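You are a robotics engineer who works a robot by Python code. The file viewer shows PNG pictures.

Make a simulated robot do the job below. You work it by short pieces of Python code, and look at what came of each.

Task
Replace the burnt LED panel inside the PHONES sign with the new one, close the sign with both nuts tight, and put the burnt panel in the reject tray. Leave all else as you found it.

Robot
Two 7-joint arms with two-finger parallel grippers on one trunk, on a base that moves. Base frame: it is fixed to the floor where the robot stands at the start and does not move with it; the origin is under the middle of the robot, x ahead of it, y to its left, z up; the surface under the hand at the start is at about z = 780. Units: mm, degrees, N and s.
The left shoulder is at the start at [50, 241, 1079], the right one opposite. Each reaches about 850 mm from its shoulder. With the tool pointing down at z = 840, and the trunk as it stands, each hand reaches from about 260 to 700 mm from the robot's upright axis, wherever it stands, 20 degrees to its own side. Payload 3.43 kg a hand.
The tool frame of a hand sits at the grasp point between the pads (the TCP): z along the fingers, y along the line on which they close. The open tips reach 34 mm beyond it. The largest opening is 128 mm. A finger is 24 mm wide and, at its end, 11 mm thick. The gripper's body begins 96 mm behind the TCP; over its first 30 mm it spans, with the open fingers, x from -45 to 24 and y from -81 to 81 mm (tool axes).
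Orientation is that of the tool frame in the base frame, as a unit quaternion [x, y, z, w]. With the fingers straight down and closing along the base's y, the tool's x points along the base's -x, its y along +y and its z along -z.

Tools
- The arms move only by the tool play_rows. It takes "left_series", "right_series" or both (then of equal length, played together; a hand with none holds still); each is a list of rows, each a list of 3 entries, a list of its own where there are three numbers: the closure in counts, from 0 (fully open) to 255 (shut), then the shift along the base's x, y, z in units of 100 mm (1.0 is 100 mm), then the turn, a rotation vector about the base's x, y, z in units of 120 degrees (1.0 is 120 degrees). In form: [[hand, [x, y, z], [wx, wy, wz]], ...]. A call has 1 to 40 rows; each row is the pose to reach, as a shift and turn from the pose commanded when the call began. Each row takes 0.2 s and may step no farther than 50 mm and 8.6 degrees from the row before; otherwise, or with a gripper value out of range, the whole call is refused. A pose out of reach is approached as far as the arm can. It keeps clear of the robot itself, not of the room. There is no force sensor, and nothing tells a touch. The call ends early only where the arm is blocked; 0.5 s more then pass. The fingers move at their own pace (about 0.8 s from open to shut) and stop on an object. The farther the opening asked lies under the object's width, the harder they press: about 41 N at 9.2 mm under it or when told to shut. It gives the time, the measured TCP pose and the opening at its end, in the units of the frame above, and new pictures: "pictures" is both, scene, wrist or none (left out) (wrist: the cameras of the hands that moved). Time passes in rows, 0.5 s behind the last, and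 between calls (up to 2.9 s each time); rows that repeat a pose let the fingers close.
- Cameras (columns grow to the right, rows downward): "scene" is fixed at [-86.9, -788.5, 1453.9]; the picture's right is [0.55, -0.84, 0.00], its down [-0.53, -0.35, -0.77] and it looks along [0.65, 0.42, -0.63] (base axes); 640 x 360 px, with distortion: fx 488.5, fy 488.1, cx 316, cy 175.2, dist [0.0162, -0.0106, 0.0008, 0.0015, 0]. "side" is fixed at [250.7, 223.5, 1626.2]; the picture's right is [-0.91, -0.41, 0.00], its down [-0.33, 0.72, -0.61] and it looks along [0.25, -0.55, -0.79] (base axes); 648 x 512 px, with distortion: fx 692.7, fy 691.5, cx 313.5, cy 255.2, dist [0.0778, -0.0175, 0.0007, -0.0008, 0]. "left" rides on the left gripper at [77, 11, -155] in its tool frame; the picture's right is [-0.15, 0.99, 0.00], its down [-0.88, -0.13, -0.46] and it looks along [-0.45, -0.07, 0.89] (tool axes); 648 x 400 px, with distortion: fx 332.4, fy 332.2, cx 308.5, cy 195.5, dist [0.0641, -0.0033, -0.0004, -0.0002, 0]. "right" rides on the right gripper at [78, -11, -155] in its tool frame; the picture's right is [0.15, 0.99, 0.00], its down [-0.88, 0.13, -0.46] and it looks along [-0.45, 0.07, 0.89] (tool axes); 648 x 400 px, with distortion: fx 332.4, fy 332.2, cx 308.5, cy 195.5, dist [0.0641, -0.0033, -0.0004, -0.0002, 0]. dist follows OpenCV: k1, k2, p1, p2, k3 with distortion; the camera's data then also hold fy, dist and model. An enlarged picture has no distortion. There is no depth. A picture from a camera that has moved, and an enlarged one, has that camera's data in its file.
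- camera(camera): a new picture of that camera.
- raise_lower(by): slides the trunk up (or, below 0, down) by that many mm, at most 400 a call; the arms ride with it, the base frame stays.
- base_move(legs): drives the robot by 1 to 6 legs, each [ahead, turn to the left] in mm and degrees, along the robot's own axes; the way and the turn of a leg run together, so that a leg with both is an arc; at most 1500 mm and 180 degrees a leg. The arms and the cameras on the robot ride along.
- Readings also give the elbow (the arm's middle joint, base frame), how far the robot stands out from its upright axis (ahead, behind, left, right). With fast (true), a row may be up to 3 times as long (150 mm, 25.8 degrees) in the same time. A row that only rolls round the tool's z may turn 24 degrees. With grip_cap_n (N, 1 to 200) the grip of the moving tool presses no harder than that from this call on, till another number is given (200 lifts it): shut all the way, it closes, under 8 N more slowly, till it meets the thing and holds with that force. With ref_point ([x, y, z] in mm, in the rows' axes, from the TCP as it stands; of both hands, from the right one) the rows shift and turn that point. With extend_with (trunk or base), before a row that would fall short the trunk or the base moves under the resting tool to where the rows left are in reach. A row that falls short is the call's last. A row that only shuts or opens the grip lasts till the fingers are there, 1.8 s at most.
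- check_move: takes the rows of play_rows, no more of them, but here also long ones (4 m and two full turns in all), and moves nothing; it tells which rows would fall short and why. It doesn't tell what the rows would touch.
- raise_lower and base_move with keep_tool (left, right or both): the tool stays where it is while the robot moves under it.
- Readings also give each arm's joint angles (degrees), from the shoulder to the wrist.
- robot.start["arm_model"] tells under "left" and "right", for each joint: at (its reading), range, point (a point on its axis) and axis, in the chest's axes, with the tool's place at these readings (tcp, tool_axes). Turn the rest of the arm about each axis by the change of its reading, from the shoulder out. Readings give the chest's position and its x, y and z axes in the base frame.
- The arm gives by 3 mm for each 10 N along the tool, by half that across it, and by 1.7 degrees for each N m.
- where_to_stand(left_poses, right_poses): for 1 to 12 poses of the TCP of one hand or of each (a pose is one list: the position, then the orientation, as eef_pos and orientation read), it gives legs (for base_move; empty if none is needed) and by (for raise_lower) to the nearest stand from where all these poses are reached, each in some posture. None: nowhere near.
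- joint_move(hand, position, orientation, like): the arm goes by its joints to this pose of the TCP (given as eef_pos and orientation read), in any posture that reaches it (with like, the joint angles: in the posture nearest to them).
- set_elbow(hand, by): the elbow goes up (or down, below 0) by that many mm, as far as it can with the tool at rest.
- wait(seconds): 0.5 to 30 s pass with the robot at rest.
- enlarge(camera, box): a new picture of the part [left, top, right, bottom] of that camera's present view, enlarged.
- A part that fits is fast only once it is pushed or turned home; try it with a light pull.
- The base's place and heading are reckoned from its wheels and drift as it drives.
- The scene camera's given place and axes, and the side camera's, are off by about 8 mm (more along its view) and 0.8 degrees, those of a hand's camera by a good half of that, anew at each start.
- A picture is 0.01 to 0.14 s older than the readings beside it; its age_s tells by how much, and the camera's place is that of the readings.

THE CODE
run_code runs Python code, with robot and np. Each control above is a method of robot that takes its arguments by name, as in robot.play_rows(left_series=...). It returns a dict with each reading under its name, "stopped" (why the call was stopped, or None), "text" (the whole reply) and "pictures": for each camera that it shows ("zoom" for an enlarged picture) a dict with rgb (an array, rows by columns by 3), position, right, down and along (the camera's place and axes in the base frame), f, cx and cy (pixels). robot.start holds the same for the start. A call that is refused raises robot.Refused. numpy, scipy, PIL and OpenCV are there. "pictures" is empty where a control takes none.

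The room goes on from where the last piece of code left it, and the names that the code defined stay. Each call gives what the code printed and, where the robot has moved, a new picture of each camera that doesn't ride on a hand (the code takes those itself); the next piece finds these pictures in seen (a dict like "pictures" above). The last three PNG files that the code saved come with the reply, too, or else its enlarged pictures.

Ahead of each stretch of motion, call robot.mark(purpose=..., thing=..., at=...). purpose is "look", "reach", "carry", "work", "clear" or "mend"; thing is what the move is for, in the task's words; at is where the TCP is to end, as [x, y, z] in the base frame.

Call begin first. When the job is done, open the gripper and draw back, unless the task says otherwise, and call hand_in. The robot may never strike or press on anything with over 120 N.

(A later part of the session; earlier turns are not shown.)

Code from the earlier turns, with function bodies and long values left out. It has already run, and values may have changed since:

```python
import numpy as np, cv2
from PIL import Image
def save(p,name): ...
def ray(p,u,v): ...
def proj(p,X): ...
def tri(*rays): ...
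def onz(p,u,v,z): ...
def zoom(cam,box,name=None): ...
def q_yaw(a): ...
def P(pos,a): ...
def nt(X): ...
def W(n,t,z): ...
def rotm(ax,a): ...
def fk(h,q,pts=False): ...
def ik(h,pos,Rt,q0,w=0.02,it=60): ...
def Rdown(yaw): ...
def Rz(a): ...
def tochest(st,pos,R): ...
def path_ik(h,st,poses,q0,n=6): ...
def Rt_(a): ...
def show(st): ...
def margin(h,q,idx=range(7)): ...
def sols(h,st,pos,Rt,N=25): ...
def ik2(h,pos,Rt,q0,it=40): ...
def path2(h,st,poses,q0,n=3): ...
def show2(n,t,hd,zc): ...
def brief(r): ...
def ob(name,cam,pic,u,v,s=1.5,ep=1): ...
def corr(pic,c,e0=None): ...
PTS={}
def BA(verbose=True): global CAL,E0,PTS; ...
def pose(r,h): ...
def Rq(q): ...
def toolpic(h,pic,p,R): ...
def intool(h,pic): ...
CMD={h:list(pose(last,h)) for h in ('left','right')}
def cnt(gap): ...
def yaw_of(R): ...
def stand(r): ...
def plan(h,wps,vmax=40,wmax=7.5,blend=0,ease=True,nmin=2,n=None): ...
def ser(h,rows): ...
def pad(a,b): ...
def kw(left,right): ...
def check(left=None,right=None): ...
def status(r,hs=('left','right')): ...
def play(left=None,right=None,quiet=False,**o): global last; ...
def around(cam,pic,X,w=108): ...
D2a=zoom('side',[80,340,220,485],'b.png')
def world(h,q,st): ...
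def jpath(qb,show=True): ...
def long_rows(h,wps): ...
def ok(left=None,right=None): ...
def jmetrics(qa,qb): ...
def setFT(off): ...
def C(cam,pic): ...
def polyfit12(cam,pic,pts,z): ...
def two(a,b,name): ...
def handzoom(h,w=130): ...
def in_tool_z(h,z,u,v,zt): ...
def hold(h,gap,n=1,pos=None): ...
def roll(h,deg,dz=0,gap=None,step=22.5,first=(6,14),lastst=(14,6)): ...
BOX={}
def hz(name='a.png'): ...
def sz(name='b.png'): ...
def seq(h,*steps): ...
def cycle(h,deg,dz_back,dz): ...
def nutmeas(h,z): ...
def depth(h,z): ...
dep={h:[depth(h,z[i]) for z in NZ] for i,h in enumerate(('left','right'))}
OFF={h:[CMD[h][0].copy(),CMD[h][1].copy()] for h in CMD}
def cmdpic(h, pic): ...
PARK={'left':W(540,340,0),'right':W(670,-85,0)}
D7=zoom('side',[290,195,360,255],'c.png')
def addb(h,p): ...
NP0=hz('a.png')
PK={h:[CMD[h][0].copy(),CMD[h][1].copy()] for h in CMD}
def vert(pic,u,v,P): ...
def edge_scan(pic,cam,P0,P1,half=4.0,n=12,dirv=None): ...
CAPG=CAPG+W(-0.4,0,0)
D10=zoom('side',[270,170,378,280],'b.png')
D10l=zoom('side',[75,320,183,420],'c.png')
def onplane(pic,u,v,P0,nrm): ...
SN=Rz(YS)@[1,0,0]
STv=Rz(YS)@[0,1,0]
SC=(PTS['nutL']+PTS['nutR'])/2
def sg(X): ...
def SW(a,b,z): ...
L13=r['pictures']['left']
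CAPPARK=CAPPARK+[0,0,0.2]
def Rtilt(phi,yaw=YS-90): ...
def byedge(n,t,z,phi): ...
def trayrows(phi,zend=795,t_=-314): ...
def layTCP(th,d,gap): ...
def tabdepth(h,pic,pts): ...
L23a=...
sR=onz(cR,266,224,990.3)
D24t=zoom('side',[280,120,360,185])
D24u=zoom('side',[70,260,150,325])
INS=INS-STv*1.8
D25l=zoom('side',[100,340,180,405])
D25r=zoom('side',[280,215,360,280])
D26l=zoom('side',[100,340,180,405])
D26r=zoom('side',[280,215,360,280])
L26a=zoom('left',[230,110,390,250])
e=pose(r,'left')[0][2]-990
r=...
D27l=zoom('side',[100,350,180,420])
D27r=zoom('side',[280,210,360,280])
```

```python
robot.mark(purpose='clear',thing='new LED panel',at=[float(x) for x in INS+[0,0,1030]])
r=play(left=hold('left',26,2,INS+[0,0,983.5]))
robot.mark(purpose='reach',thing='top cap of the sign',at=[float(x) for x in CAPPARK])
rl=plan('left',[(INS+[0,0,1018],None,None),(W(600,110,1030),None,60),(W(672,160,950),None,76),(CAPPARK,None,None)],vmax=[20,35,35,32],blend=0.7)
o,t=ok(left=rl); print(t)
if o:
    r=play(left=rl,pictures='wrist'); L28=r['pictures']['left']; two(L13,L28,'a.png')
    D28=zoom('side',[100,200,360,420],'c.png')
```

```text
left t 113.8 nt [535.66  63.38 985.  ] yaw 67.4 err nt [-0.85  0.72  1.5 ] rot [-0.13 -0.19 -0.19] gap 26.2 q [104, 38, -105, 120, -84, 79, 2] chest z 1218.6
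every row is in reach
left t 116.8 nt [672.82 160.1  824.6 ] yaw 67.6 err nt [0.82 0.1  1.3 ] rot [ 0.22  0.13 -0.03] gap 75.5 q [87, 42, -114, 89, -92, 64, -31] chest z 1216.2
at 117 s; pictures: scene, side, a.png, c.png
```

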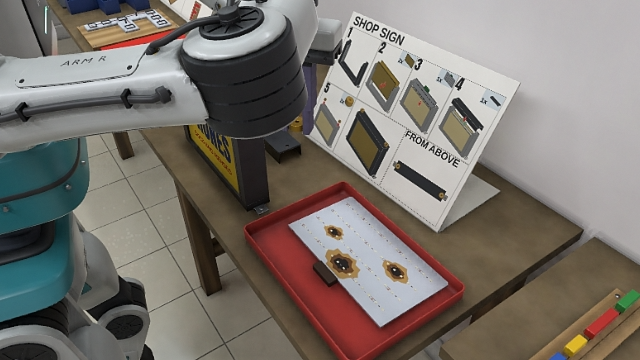

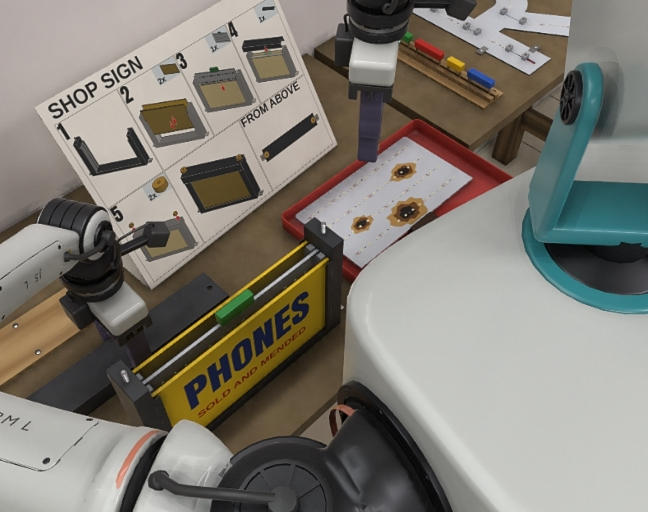

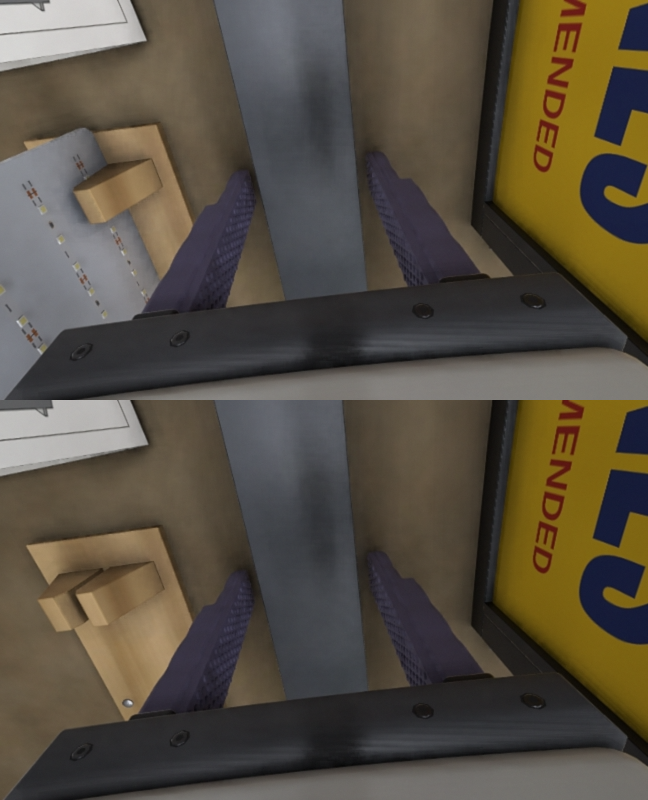

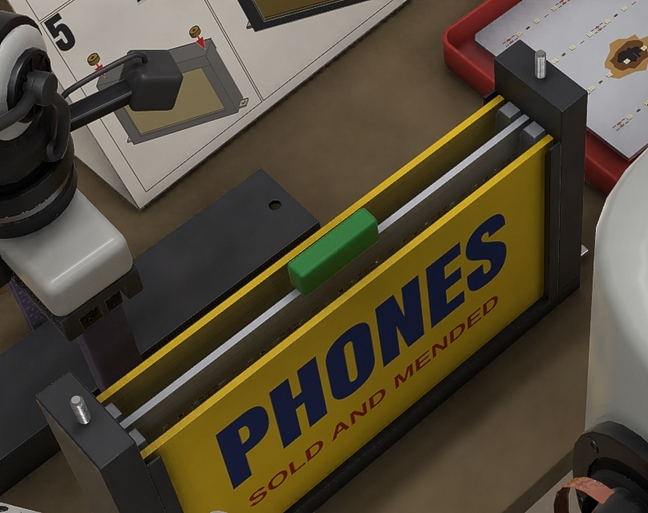

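```python
r=play(left=hold('left',40))
robot.mark(purpose='carry',thing='top cap of the sign',at=[float(x) for x in CAPG])
rl=plan('left',[(CAPPARK+[0,0,20],None,None),(W(672,160,960),None,None),(W(622,115,1048),None,None),(CAPG+[0,0,56],None,None)],vmax=[15,35,35,28],blend=0.7)
o,t=ok(left=rl); print(t,[nt(x[1]) for x in rl])
if o:
    r=play(left=rl,pictures='wrist'); L29=r['pictures']['left']
    D29=zoom('side',[270,170,378,280]); D29l=zoom('side',[75,320,183,420])
    Image.fromarray(np.vstack([np.hstack([D10l['rgb'],D10['rgb']]),np.hstack([D29l['rgb'],D29['rgb']])])).save('b.png')
    R29a=zoom('right',[405,180,565,310],'c.png')
```

```text
left t 117.8 nt [672.15 159.61 825.1 ] yaw 67.6 err nt [ 0.15 -0.39  1.8 ] rot [ 0.06  0.09 -0.03] gap 57.2 q [87, 42, -114, 89, -92, 64, -31] chest z 1216.2
every row is in reach [array([672.  , 160.  , 831.36]), array([672.  , 160.  , 851.94]), array([672.  , 160.  , 883.84]), array([672.  , 160.  , 918.04]), array([670.4 , 158.56, 951.52]), array([660.06, 149.26, 981.01]), array([ 644.62,  135.36, 1008.18]), array([ 628.9 ,  121.47, 1034.34]), array([ 609.26,  107.56, 1046.83]), array([ 585.9 ,   93.63, 1046.31]), array([ 562.37,   79.71, 1045.21]), array([ 544.73,   69.26, 1044.39]), array([ 536.49,   64.39, 1044.  ])]
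left t 120.8 nt [ 537.31   64.37 1046.1 ] yaw 67.6 err nt [ 0.82 -0.02  2.1 ] rot [ 0.16  0.03 -0.03] gap 57.2 q [110, 38, -100, 118, -75, 85, -1] chest z 1216.3
at 121 s; pictures: scene, side, b.png, c.png
```

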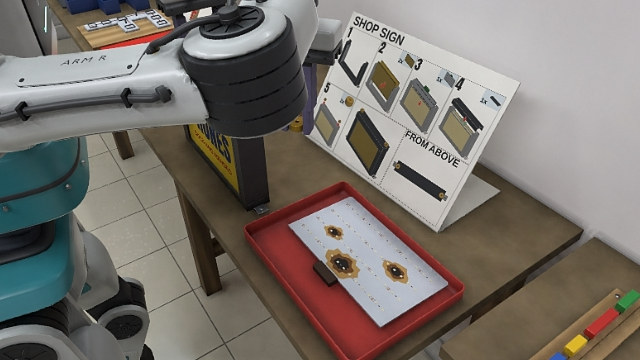

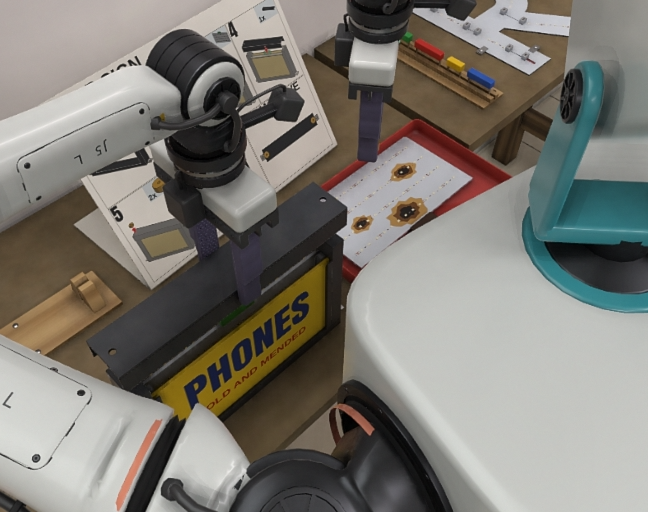

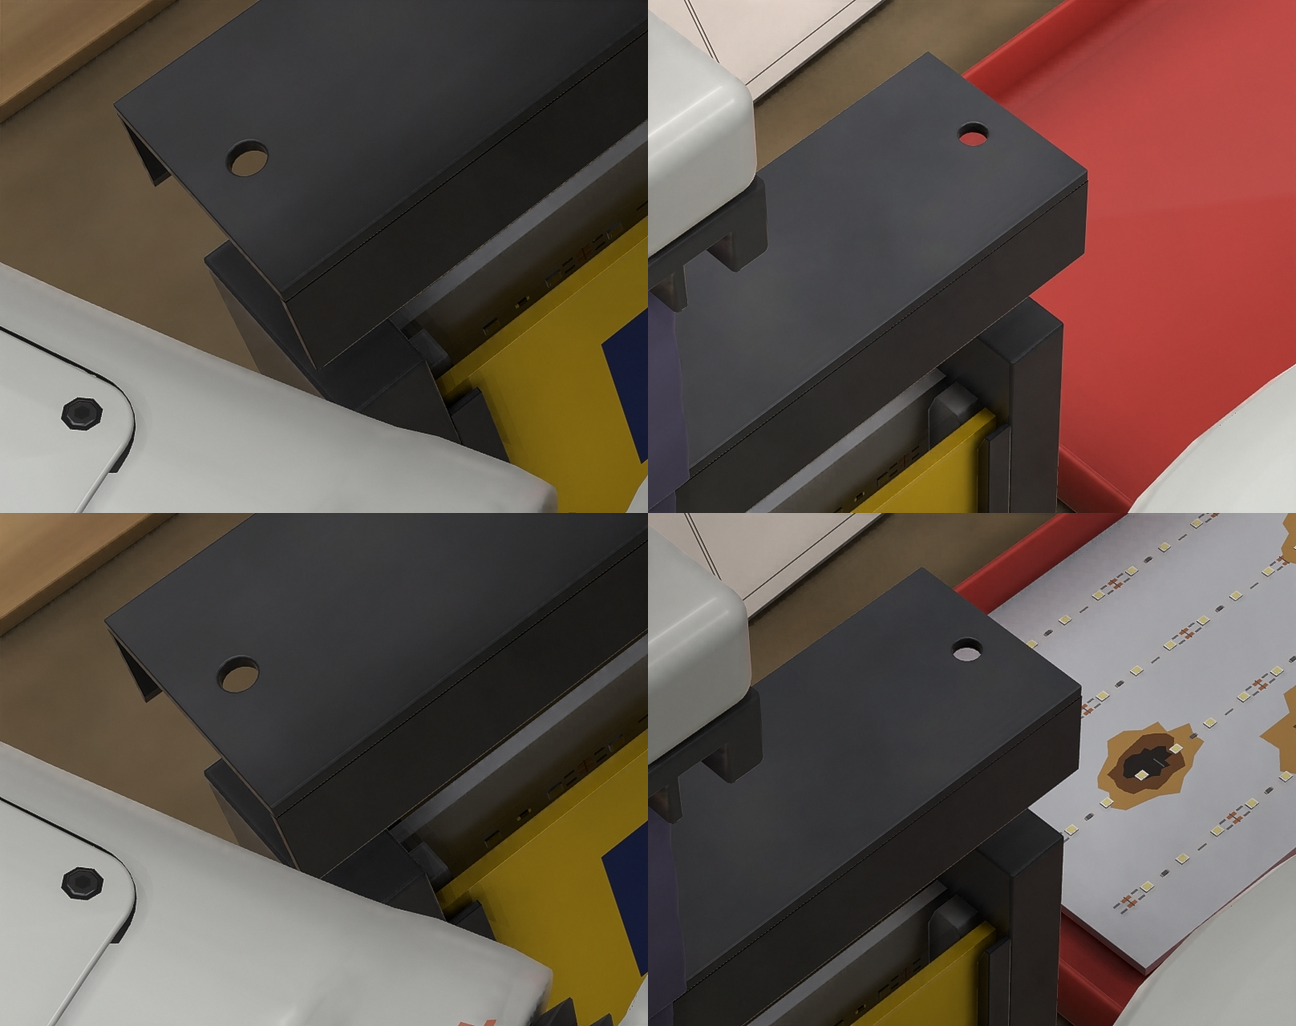

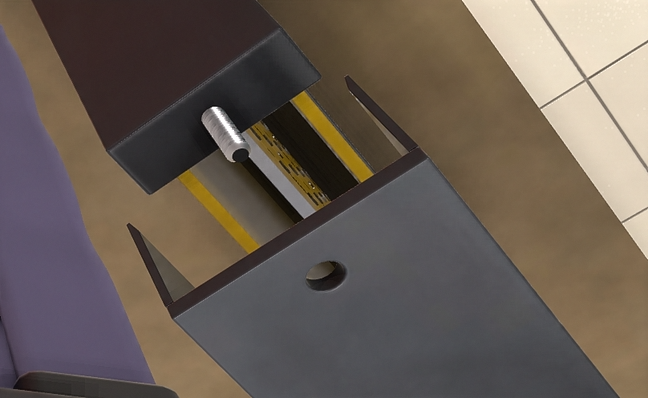

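```python
def rcam(z):
    z=addb('right',cmdpic('right',z)); c=C('right',z); c['position']=c['position']+RCOR; return c
RCOR=(PTS['studR']-sR)*[1,1,0]
c29=rcam(R29a)
print('stud',sg(onz(c29,241,155,990.3)))
X,e=tri(ray(C('side',D29),319,137),ray(c29,326,276)); print('hole R',sg(X),e)
print('hole L',sg(onz(C('side',D29l),238,161,X[2])))
print('before',sg(onz(C('side',D10),325,134,X[2])),sg(onz(C('side',D10l),247,158,X[2])))
print('flange bottoms inner',sg(onz(c29,133,222,X[2]-30.4)),sg(onz(c29,345,76,X[2]-30.4)),'outer',sg(onz(c29,127,225,X[2]-30.4)),sg(onz(c29,350,73,X[2]-30.4)))
print('post',[sg(onz(c29,u,v,972.1)) for u,v in [(149,194),(321,76),(108,151),(281,27)]])
```

```text
stud [   0.02 -145.38  990.3 ]
hole R [   0.21 -144.05 1032.41] [0.0, 0.0]
hole L [   0.31  146.38 1032.41]
before [  -0.13 -145.84 1032.41] [  -0.34  144.76 1032.41]
flange bottoms inner [  27.   -156.53 1002.01] [ -27.76 -156.94 1002.01] outer [  28.49 -156.78 1002.01] [ -28.9  -156.85 1002.01]
post [array([  25.4 , -136.51,  972.1 ]), array([ -25.4, -136.5,  972.1]), array([  25.27, -154.81,  972.1 ]), array([ -25.46, -154.97,  972.1 ])]
at 121 s; pictures: none, as the robot has not moved
```

```python
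CAP2=CAPG-STv*1.2-SN*0.25
r=play(left=plan('left',[(CAP2+[0,0,40],None,None),(CAP2+[0,0,19.5],None,None)],vmax=[10,8]))
D30r=zoom('side',[285,190,365,253]); D30l=zoom('side',[85,340,165,403]); Image.fromarray(np.hstack([D30l['rgb'],D30r['rgb']])).save('b.png')
R30a=zoom('right',[400,185,508,260],'c.png')
```

```text
left t 122.3 nt [ 535.86   64.21 1008.4 ] yaw 67.4 err nt [-0.37  1.02  0.9 ] rot [ 0.06  0.09 -0.19] gap 57.2 q [107, 38, -103, 120, -80, 81, 0] chest z 1218.4
at 122 s; pictures: scene, side, b.png, c.png
```

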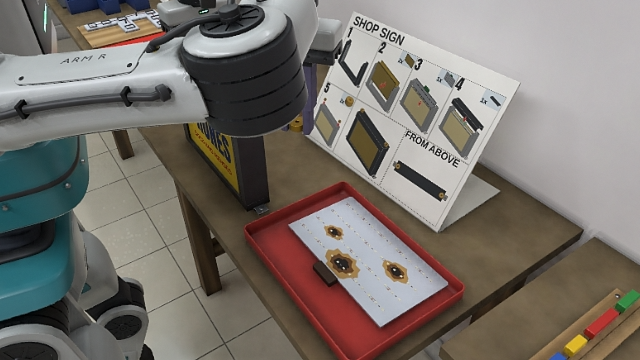

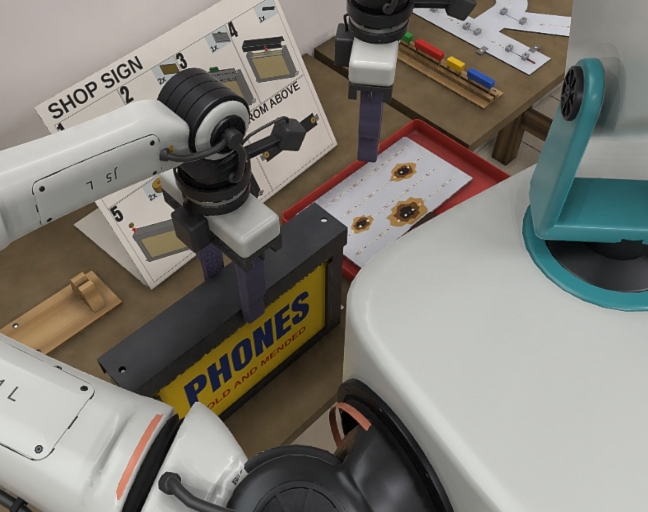

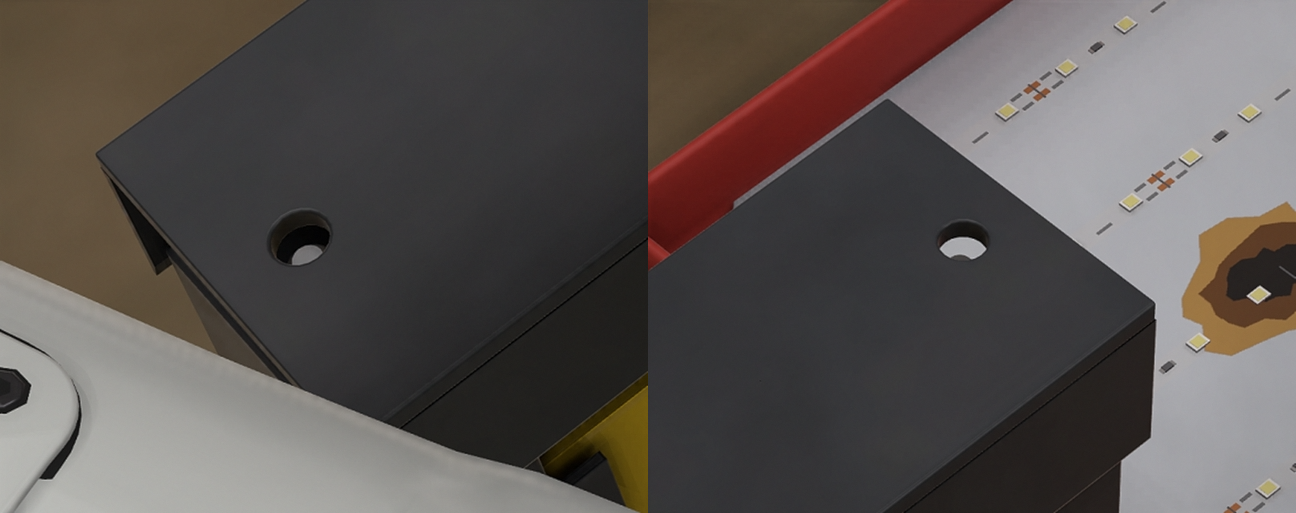

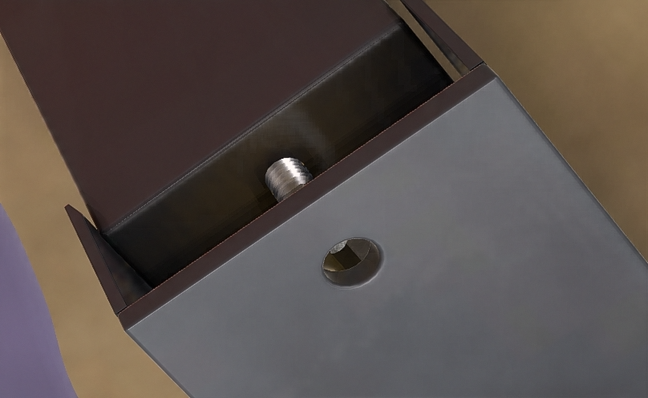

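```python
X,e=tri(ray(C('side',D30r),315,239),ray(rcam(R30a),352,262)); print('hole R',sg(X),e)
XL=onz(C('side',D30l),300,237,X[2]); print('hole L',sg(XL))
d=(X+XL)/2-SC; d[2]=0; print(sg(SC+d))
if np.linalg.norm(d)<1.3:
    CAP2=CAP2-d*0.7
    r=play(left=plan('left',[(CAP2+[0,0,10],None,None),(CAP2+[0,0,-2.0],None,None)],vmax=[4,6]))
    D31r=zoom('side',[290,195,360,255]); D31l=zoom('side',[80,340,220,485]); Image.fromarray(np.vstack([np.hstack([D2a['rgb'],D7['rgb']]),np.hstack([D31l['rgb'],D31r['rgb']])])).save('b.png')
    R31a=zoom('right',[400,185,508,260],'c.png')
```

```text
hole R [  -0.33 -145.48  996.02] [0.1, 0.1]
hole L [ -0.6  145.12 996.02]
[-0.47 -0.18  0.  ]
left t 123.7 nt [538.04  63.91 989.4 ] yaw 67.6 err nt [1.48 0.59 3.4 ] rot [ 0.06  0.09 -0.03] gap 57.2 q [104, 38, -105, 120, -83, 80, 1] chest z 1218.5
at 124 s; pictures: scene, side, b.png, c.png
```

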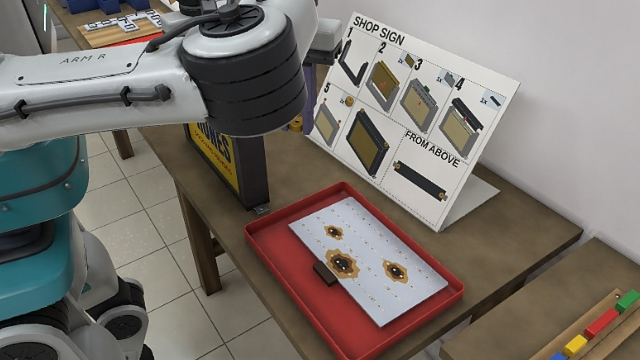

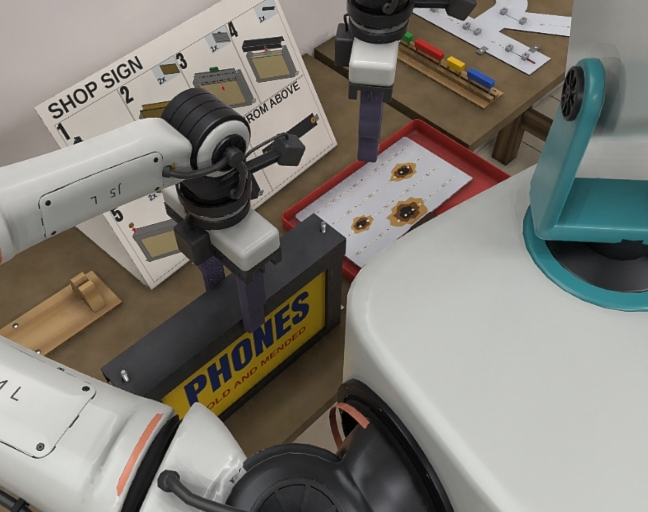

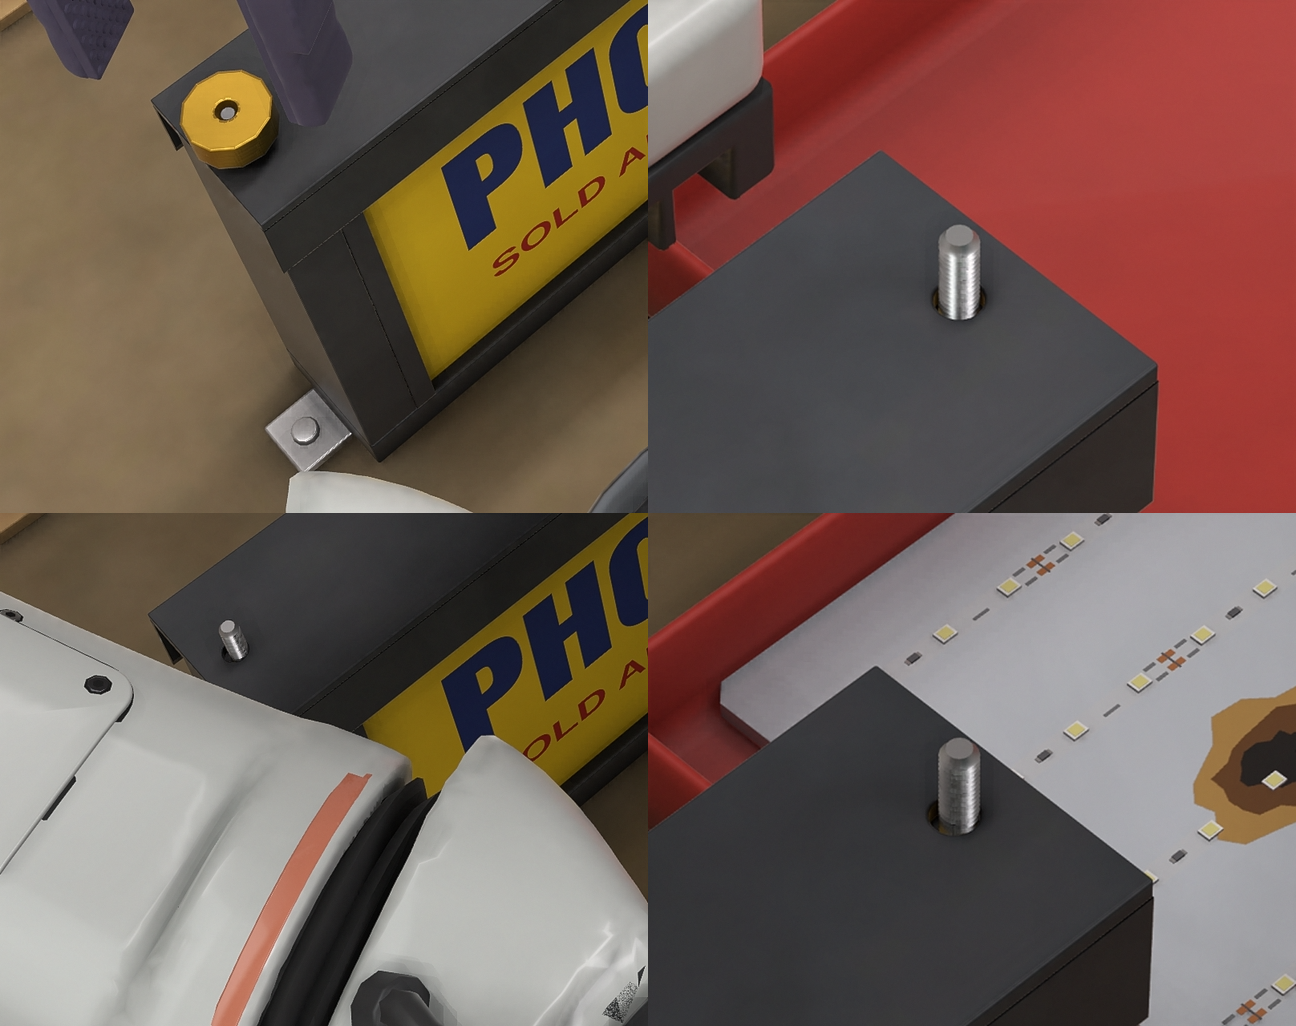

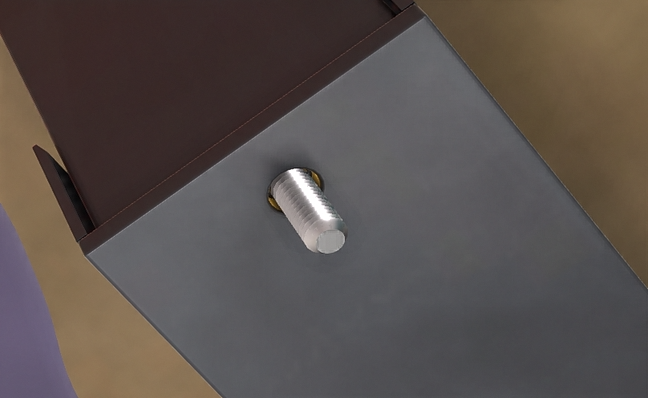

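```python
robot.mark(purpose='clear',thing='top cap of the sign',at=[float(x) for x in CAP2+[0,0,45]])
r=play(left=hold('left',74,2,CAP2))
robot.mark(purpose='reach',thing='left nut',at=[float(x) for x in PK['left'][0]])
rl=plan('left',[(CAP2+[0,0,42],None,None),(W(538,230,1055),30,60),(W(540,325,990),30,44),(PARK['left']+[0,0,870],PK['left'][1],42),(PK['left'][0],None,None)],vmax=[22,40,40,40,24],wmax=8,blend=0.7)
HOV={h:OFF[h][0]*[1,1,0]+[0,0,1058] for h in OFF}
rr=plan('right',[(HOV['right'],OFF['right'][1],None)],vmax=25)
rr=hold('right',None,len(rl)-len(rr))+rr
o,t=ok(left=rl,right=rr); print(t,len(rl))
if o:
    r=play(left=rl,right=rr,pictures='wrist')
    L32=zoom('left',BOX['left']); two(NP0[0],L32,'a.png')
    R32=zoom('right',[245,110,375,214],'b.png')
```

```text
left t 124.4 nt [538.08  63.81 989.4 ] yaw 67.4 err nt [1.51 0.5  1.4 ] rot [ 0.06  0.09 -0.19] gap 73.5 q [104, 38, -105, 120, -83, 80, 1] chest z 1218.4
every row is in reach 18
left t 128.5 nt [541.63 340.38 818.2 ] yaw 158.0 err nt [1.63 0.38 1.2 ] rot [-0.07  0.34 -0.01] gap 43.2 q [86, 83, -119, 117, -107, 61, 50] chest z 1216.2
right t 128.5 nt [ 536.25  -78.75 1057.3 ] yaw 28.8 err nt [-0.21  0.78 -0.7 ] rot [ 0.09  0.07 -0.18] gap 25.1 q [101, 16, -88, 99, -79, 93, -159] chest z 1216.2
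at 128 s; pictures: scene, side, a.png, b.png
```

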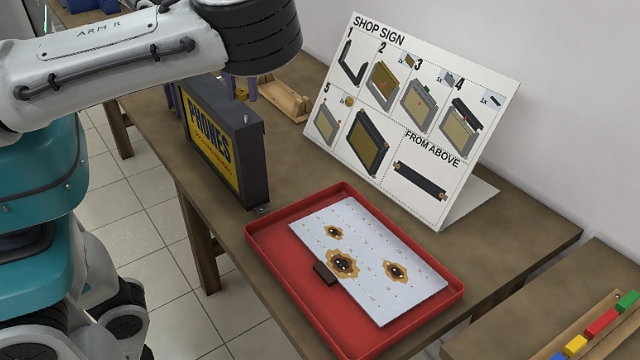

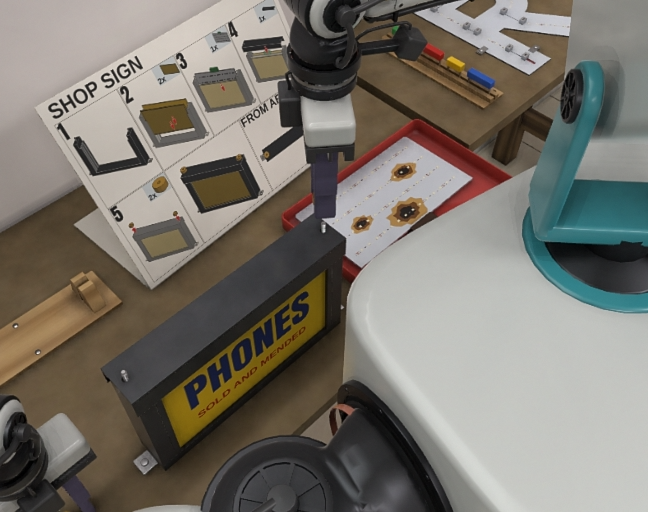

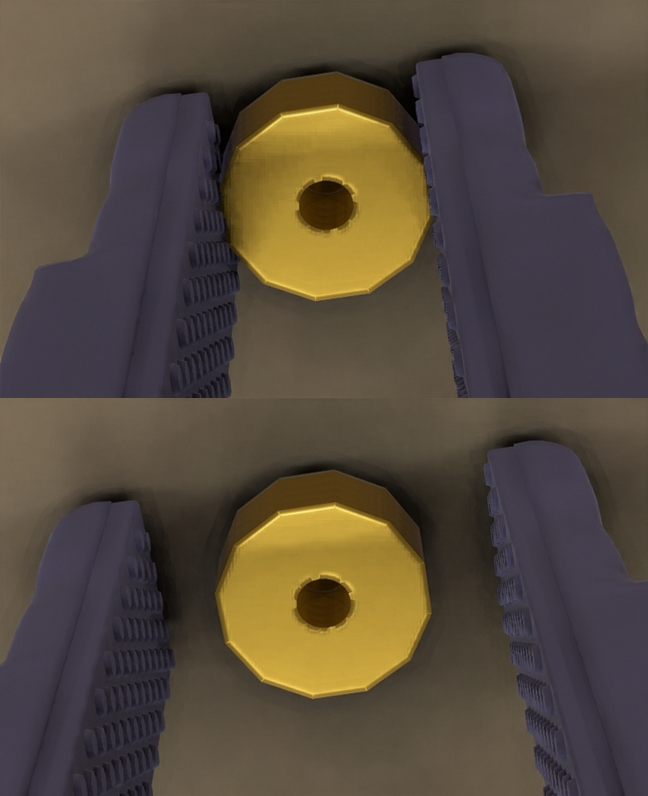

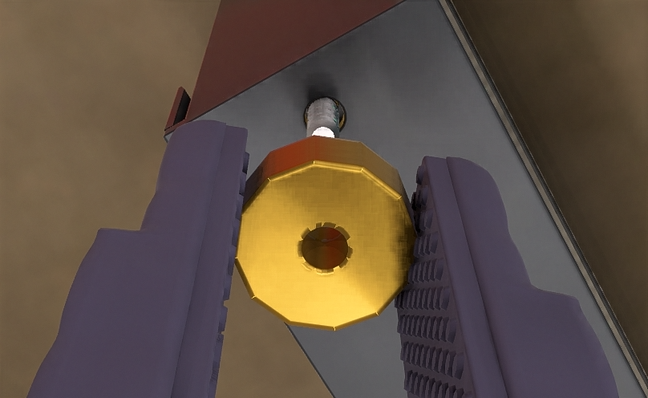

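```python
print('right: stud',in_tool_z('right',R32,323,136,67.7),'nut',in_tool_z('right',R32,324,248,20.2))
r=play(left=hold('left',12))
robot.mark(purpose='carry',thing='left nut',at=[float(x) for x in OFF['left'][0]])
rl=plan('left',[(PARK['left']+[0,0,860],None,None),(W(540,330,980),35,None),(W(538,275,1052),25,None),(HOV['left'],OFF['left'][1],None)],vmax=[22,38,35,28],wmax=8,blend=0.7)
o,t=ok(left=rl); print(t,len(rl))
if o:
    r=play(left=rl,pictures='wrist')
    L33=zoom('left',[244,122,374,226]); R33=zoom('right',[245,110,375,214]); two(L33,R33,'b.png')
```

```text
right: stud [ 1.28 -0.18 67.7 ] nut [ 0.42 -0.08 20.2 ]
left t 129.2 nt [541.5  340.44 818.  ] yaw 158.0 err nt [1.5  0.44 1.  ] rot [-0.07  0.34 -0.01] gap 25.2 q [86, 83, -119, 117, -107, 61, 50] chest z 1216.2
every row is in reach 14
left t 132.5 nt [ 537.47  210.79 1057.5 ] yaw -121.2 err nt [ 0.19  1.21 -0.5 ] rot [-0.04  0.32 -0.18] gap 25.2 q [114, 68, -101, 128, -76, 94, 152] chest z 1219.2
at 133 s; pictures: scene, side, b.png
```

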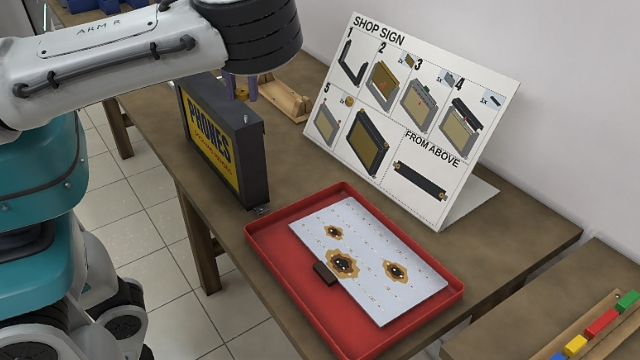

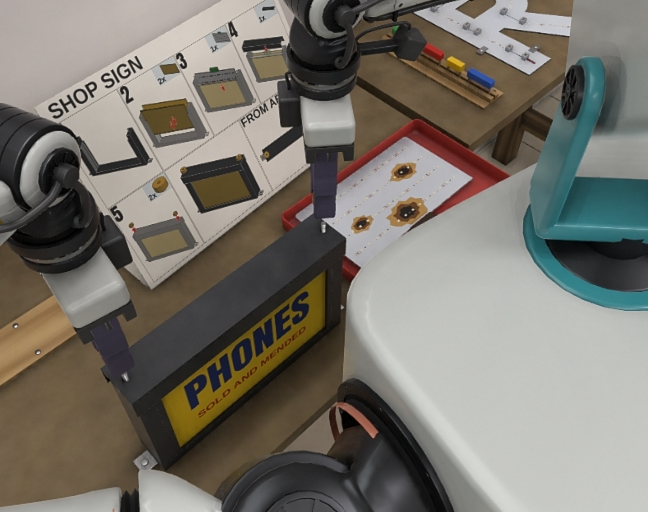

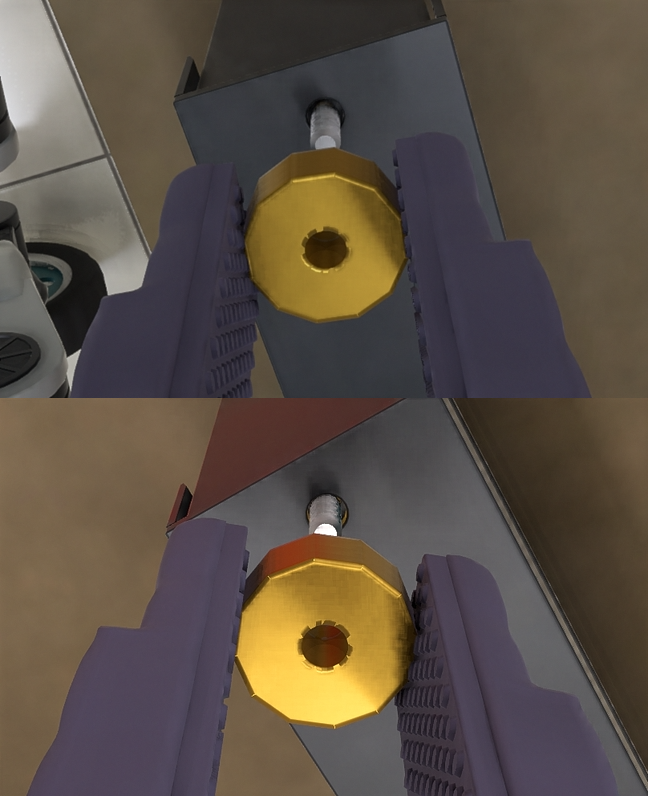

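```python
TG={}
for h,z,s,n_ in (('left',L33,(326,144),(326,247)),('right',R33,(326,135),(324.5,247))):
    a=in_tool_z(h,z,*s,67.7); b=in_tool_z(h,z,*n_,20.2); d=(a-b)*[1,1,0]; print(h,a,b,d)
    TG[h]=HOV[h]*[1,1,0]+CMD[h][1]@d*0.7; TG[h][2]=0
robot.mark(purpose='carry',thing='both nuts',at=[float(x) for x in TG['right']+[0,0,1016]])
rows={h:plan(h,[(TG[h]+[0,0,1032],None,None),(TG[h]+[0,0,1021],None,None)],vmax=[12,4]) for h in TG}
r=play(**rows)
NA=hz('a.png')
```

```text
left [-0.04  0.55 67.7 ] [ 0.71  0.14 20.2 ] [-0.75  0.41  0.  ]
right [ 1.55  0.31 67.7 ] [ 0.59 -0.03 20.2 ] [0.96 0.35 0.  ]
left t 134.2 nt [ 538.72  210.11 1021.7 ] yaw -121.2 err nt [1.24 1.08 0.7 ] rot [ 0.02 -0.16 -0.18] gap 25.2 q [109, 69, -103, 130, -82, 89, 153] chest z 1219.2
right t 134.2 nt [ 537.1   -79.27 1022.5 ] yaw 28.8 err nt [1.26 0.63 1.5 ] rot [ 0.09  0.07 -0.18] gap 25.1 q [98, 16, -91, 101, -83, 89, -158] chest z 1219.2
at 134 s; pictures: scene, side, a.png
```

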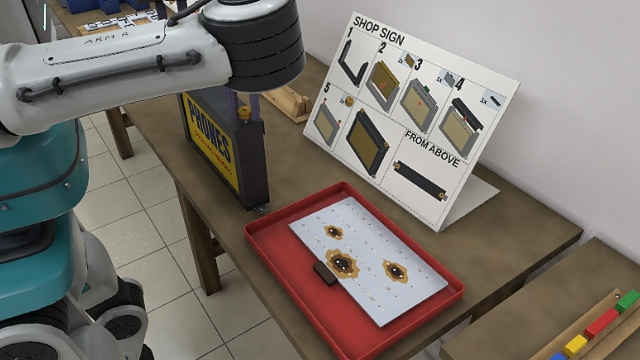

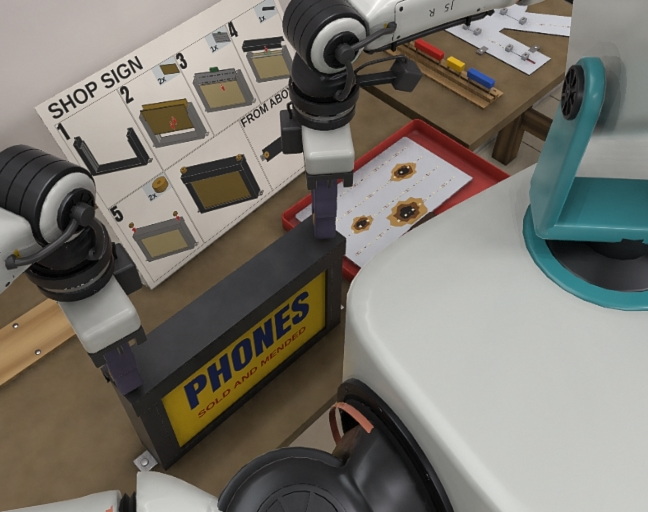

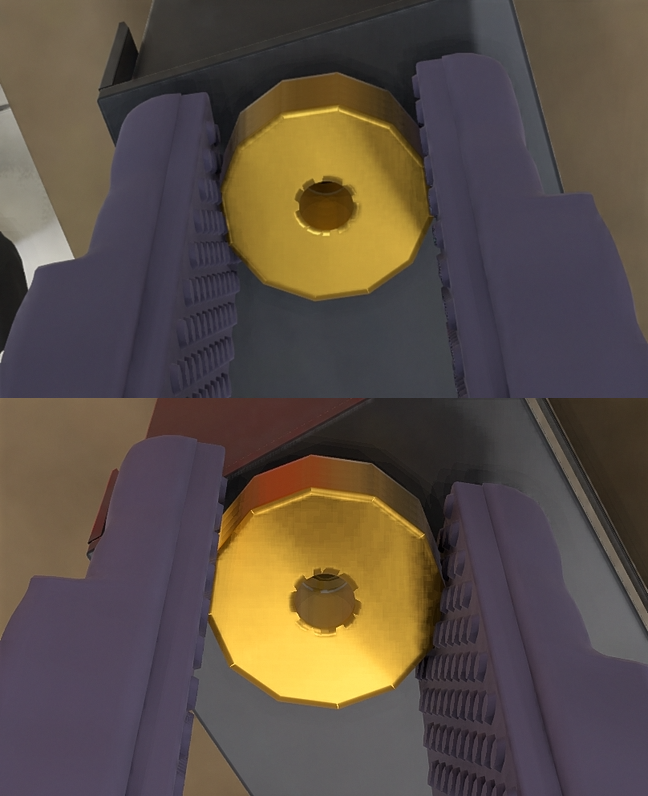

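```python
rows={h:plan(h,[(OFF[h][0]*[1,1,0]*0.5+TG[h]*0.5+[0,0,1013.8],None,None)],n=3) for h in TG}
r=play(**rows)
NB=hz('a.png')
for i,h in enumerate(('left','right')): print(h,nutmeas(h,NB[i]),depth(h,NB[i]),dep[h])
```

```text
left t 135.0 nt [ 538.4   211.16 1017.  ] yaw -121.2 err nt [1.02 1.86 3.2 ] rot [-0.14 -0.18 -0.18] gap 25.2 q [108, 69, -103, 130, -82, 89, 152] chest z 1219.4
right t 135.0 nt [ 535.3   -79.35 1015.2 ] yaw 28.8 err nt [-0.85  0.37  1.4 ] rot [ 0.07 -0.09 -0.18] gap 25.1 q [97, 16, -92, 101, -84, 89, -158] chest z 1219.4
left {'bottom': 300, 'stud': (np.float64(323.9), np.float64(188.4), 391, 199)} 101 [87, 90, 93, 97, 99, 105]
right {'bottom': 310, 'stud': (np.float64(324.2), np.float64(186.1), 635, 197)} 113 [97, 100, 103, 106, 110, 118]
at 135 s; pictures: scene, side, a.png
```

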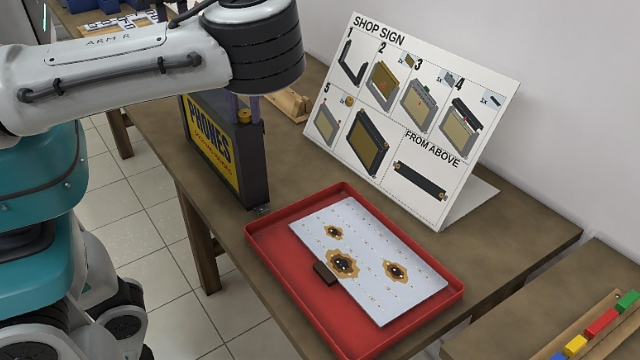

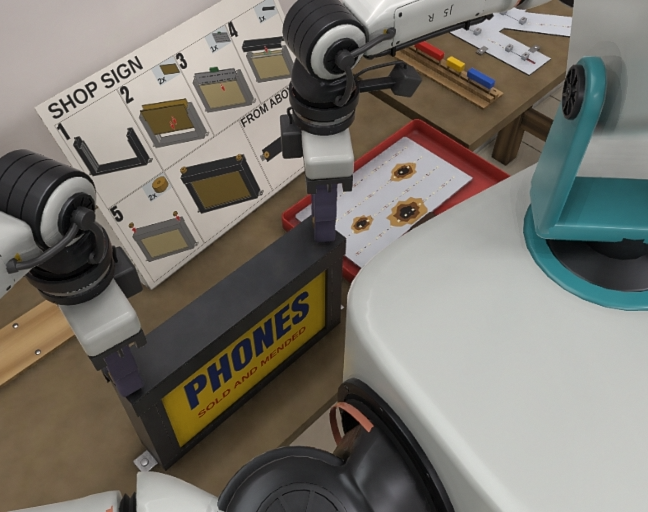

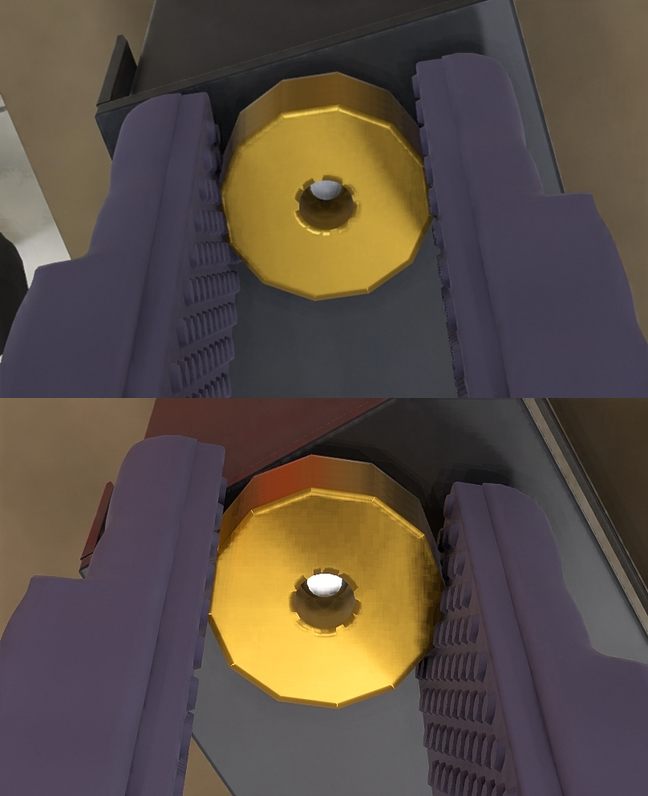

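```python
robot.mark(purpose='work',thing='both nuts',at=[float(x) for x in OFF['right'][0]*[1,1,0]+[0,0,1012]])
r=play(left=roll('left',-300,-0.5),right=roll('right',-300,-0.5))
NS=[hz('a.png')]
dep2={h:[depth(h,NB[i]),depth(h,NS[-1][i])] for i,h in enumerate(('left','right'))}; print(dep2)
TURN={'left':300,'right':300}
```

```text
left t 138.7 nt [ 538.18  210.11 1016.5 ] yaw -61.1 err nt [0.8 0.8 3.2] rot [ 0.11 -0.02 -0.08] gap 25.2 q [107, 69, -100, 129, -81, 91, -147] chest z 1210.3
right t 138.7 nt [ 536.01  -79.5  1014.8 ] yaw 88.7 err nt [-0.14  0.22  1.5 ] rot [ 0.06 -0.15 -0.3 ] gap 25.1 q [115, 13, -111, 101, -67, 72, 137] chest z 1210.3
{'left': [101, 99], 'right': [113, 109]}
at 139 s; pictures: scene, side, a.png
```

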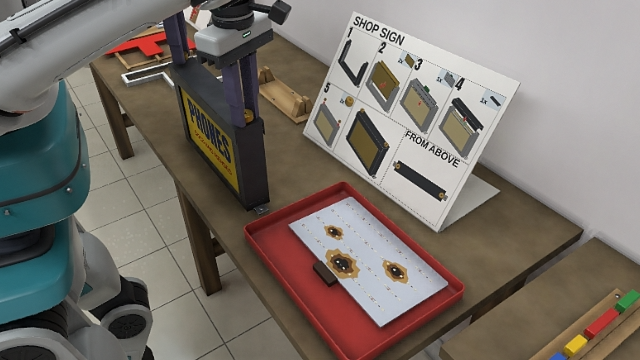

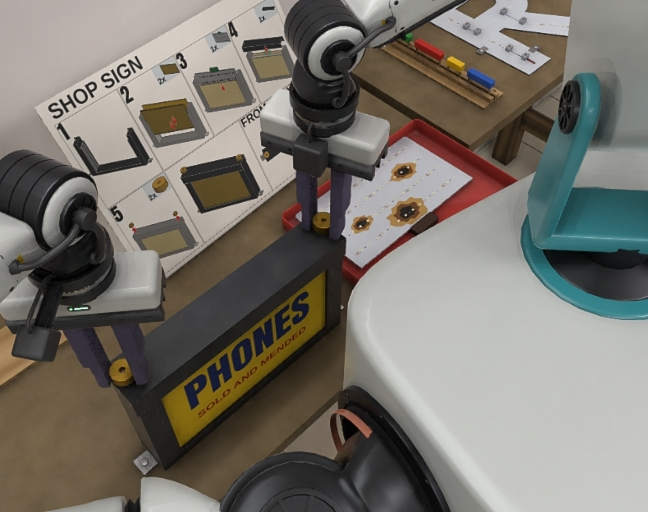

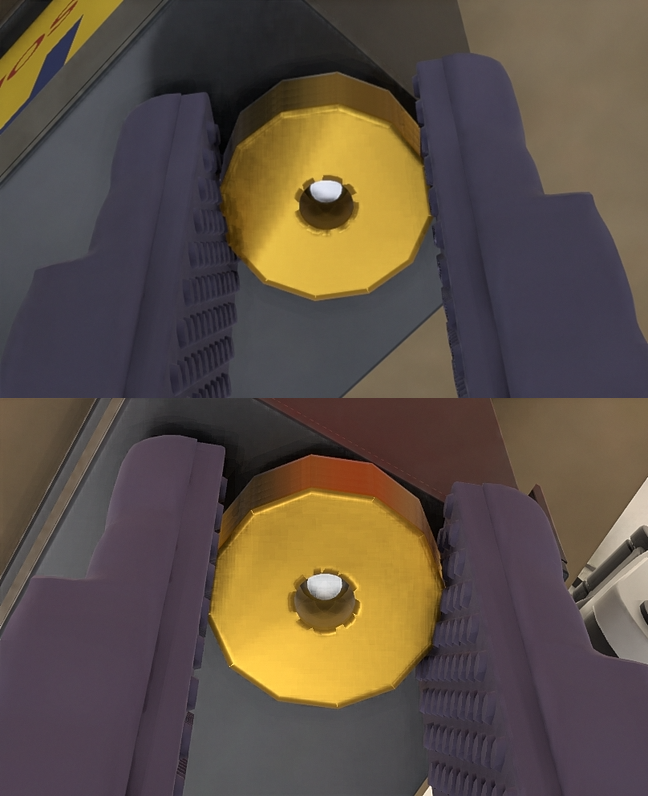

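```python
for k in range(3):
    up=1.8 if k==0 else 0.4
    r=play(left=cycle('left',-300,up,-1.23),right=cycle('right',-300,up,-1.23))
    NS.append(hz())
    for i,h in enumerate(('left','right')): dep2[h].append(depth(h,NS[-1][i])); TURN[h]+=300; print(h,nutmeas(h,NS[-1][i]))
    print(dep2)
    if r['stopped'] or any(d[-1] is None or d[-1]-d[-2]>=-1 for d in dep2.values()): break
```

```text
left t 146.9 nt [ 537.64  210.64 1015.  ] yaw -61.2 err nt [0.26 1.34 1.13] rot [-0.11  0.02 -0.18] gap 25.2 q [104, 69, -98, 130, -83, 91, -147] chest z 1213.4
right t 146.9 nt [ 535.93  -79.31 1014.5 ] yaw 89.0 err nt [-0.22  0.4   0.63] rot [ 0.11 -0.05  0.03] gap 25.1 q [114, 13, -110, 101, -68, 72, 137] chest z 1213.4
left {'bottom': 302, 'stud': (np.float64(325.6), np.float64(194.1), 677, 207)}
right {'bottom': 306, 'stud': (np.float64(324.6), np.float64(185.6), 839, 200)}
{'left': [101, 99, 95], 'right': [113, 109, 106]}
left t 155.2 nt [ 537.98  210.35 1015.2 ] yaw -61.2 err nt [0.6  1.04 2.16] rot [ 0.    0.   -0.18] gap 25.2 q [105, 69, -99, 129, -83, 90, -147] chest z 1216.7
right t 155.2 nt [ 535.58  -79.24 1012.5 ] yaw 89.0 err nt [-0.57  0.48 -0.54] rot [0.15 0.06 0.03] gap 25.1 q [114, 13, -110, 101, -69, 73, 138] chest z 1216.7
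left {'bottom': 295, 'stud': (np.float64(324.8), np.float64(188.6), 758, 203)}
right {'bottom': 306, 'stud': (np.float64(325.1), np.float64(186.8), 921, 203)}
{'left': [101, 99, 95, 92], 'right': [113, 109, 106, 103]}
left t 163.3 nt [ 539.24  210.42 1012.9 ] yaw -60.9 err nt [1.86 1.12 0.69] rot [ 0.23 -0.03  0.07] gap 25.2 q [106, 69, -100, 129, -82, 90, -147] chest z 1212.2
right t 163.3 nt [ 535.54  -79.14 1011.7 ] yaw 89.0 err nt [-0.61  0.57 -0.51] rot [0.05 0.11 0.03] gap 25.1 q [114, 13, -110, 100, -69, 73, 137] chest z 1212.2
left {'bottom': 298, 'stud': (np.float64(324.8), np.float64(193.4), 789, 208)}
right {'bottom': 310, 'stud': (np.float64(324.6), np.float64(194.0), 931, 210)}
{'left': [101, 99, 95, 92, 90], 'right': [113, 109, 106, 103, 100]}
at 163 s; pictures: scene, side, a.png
```

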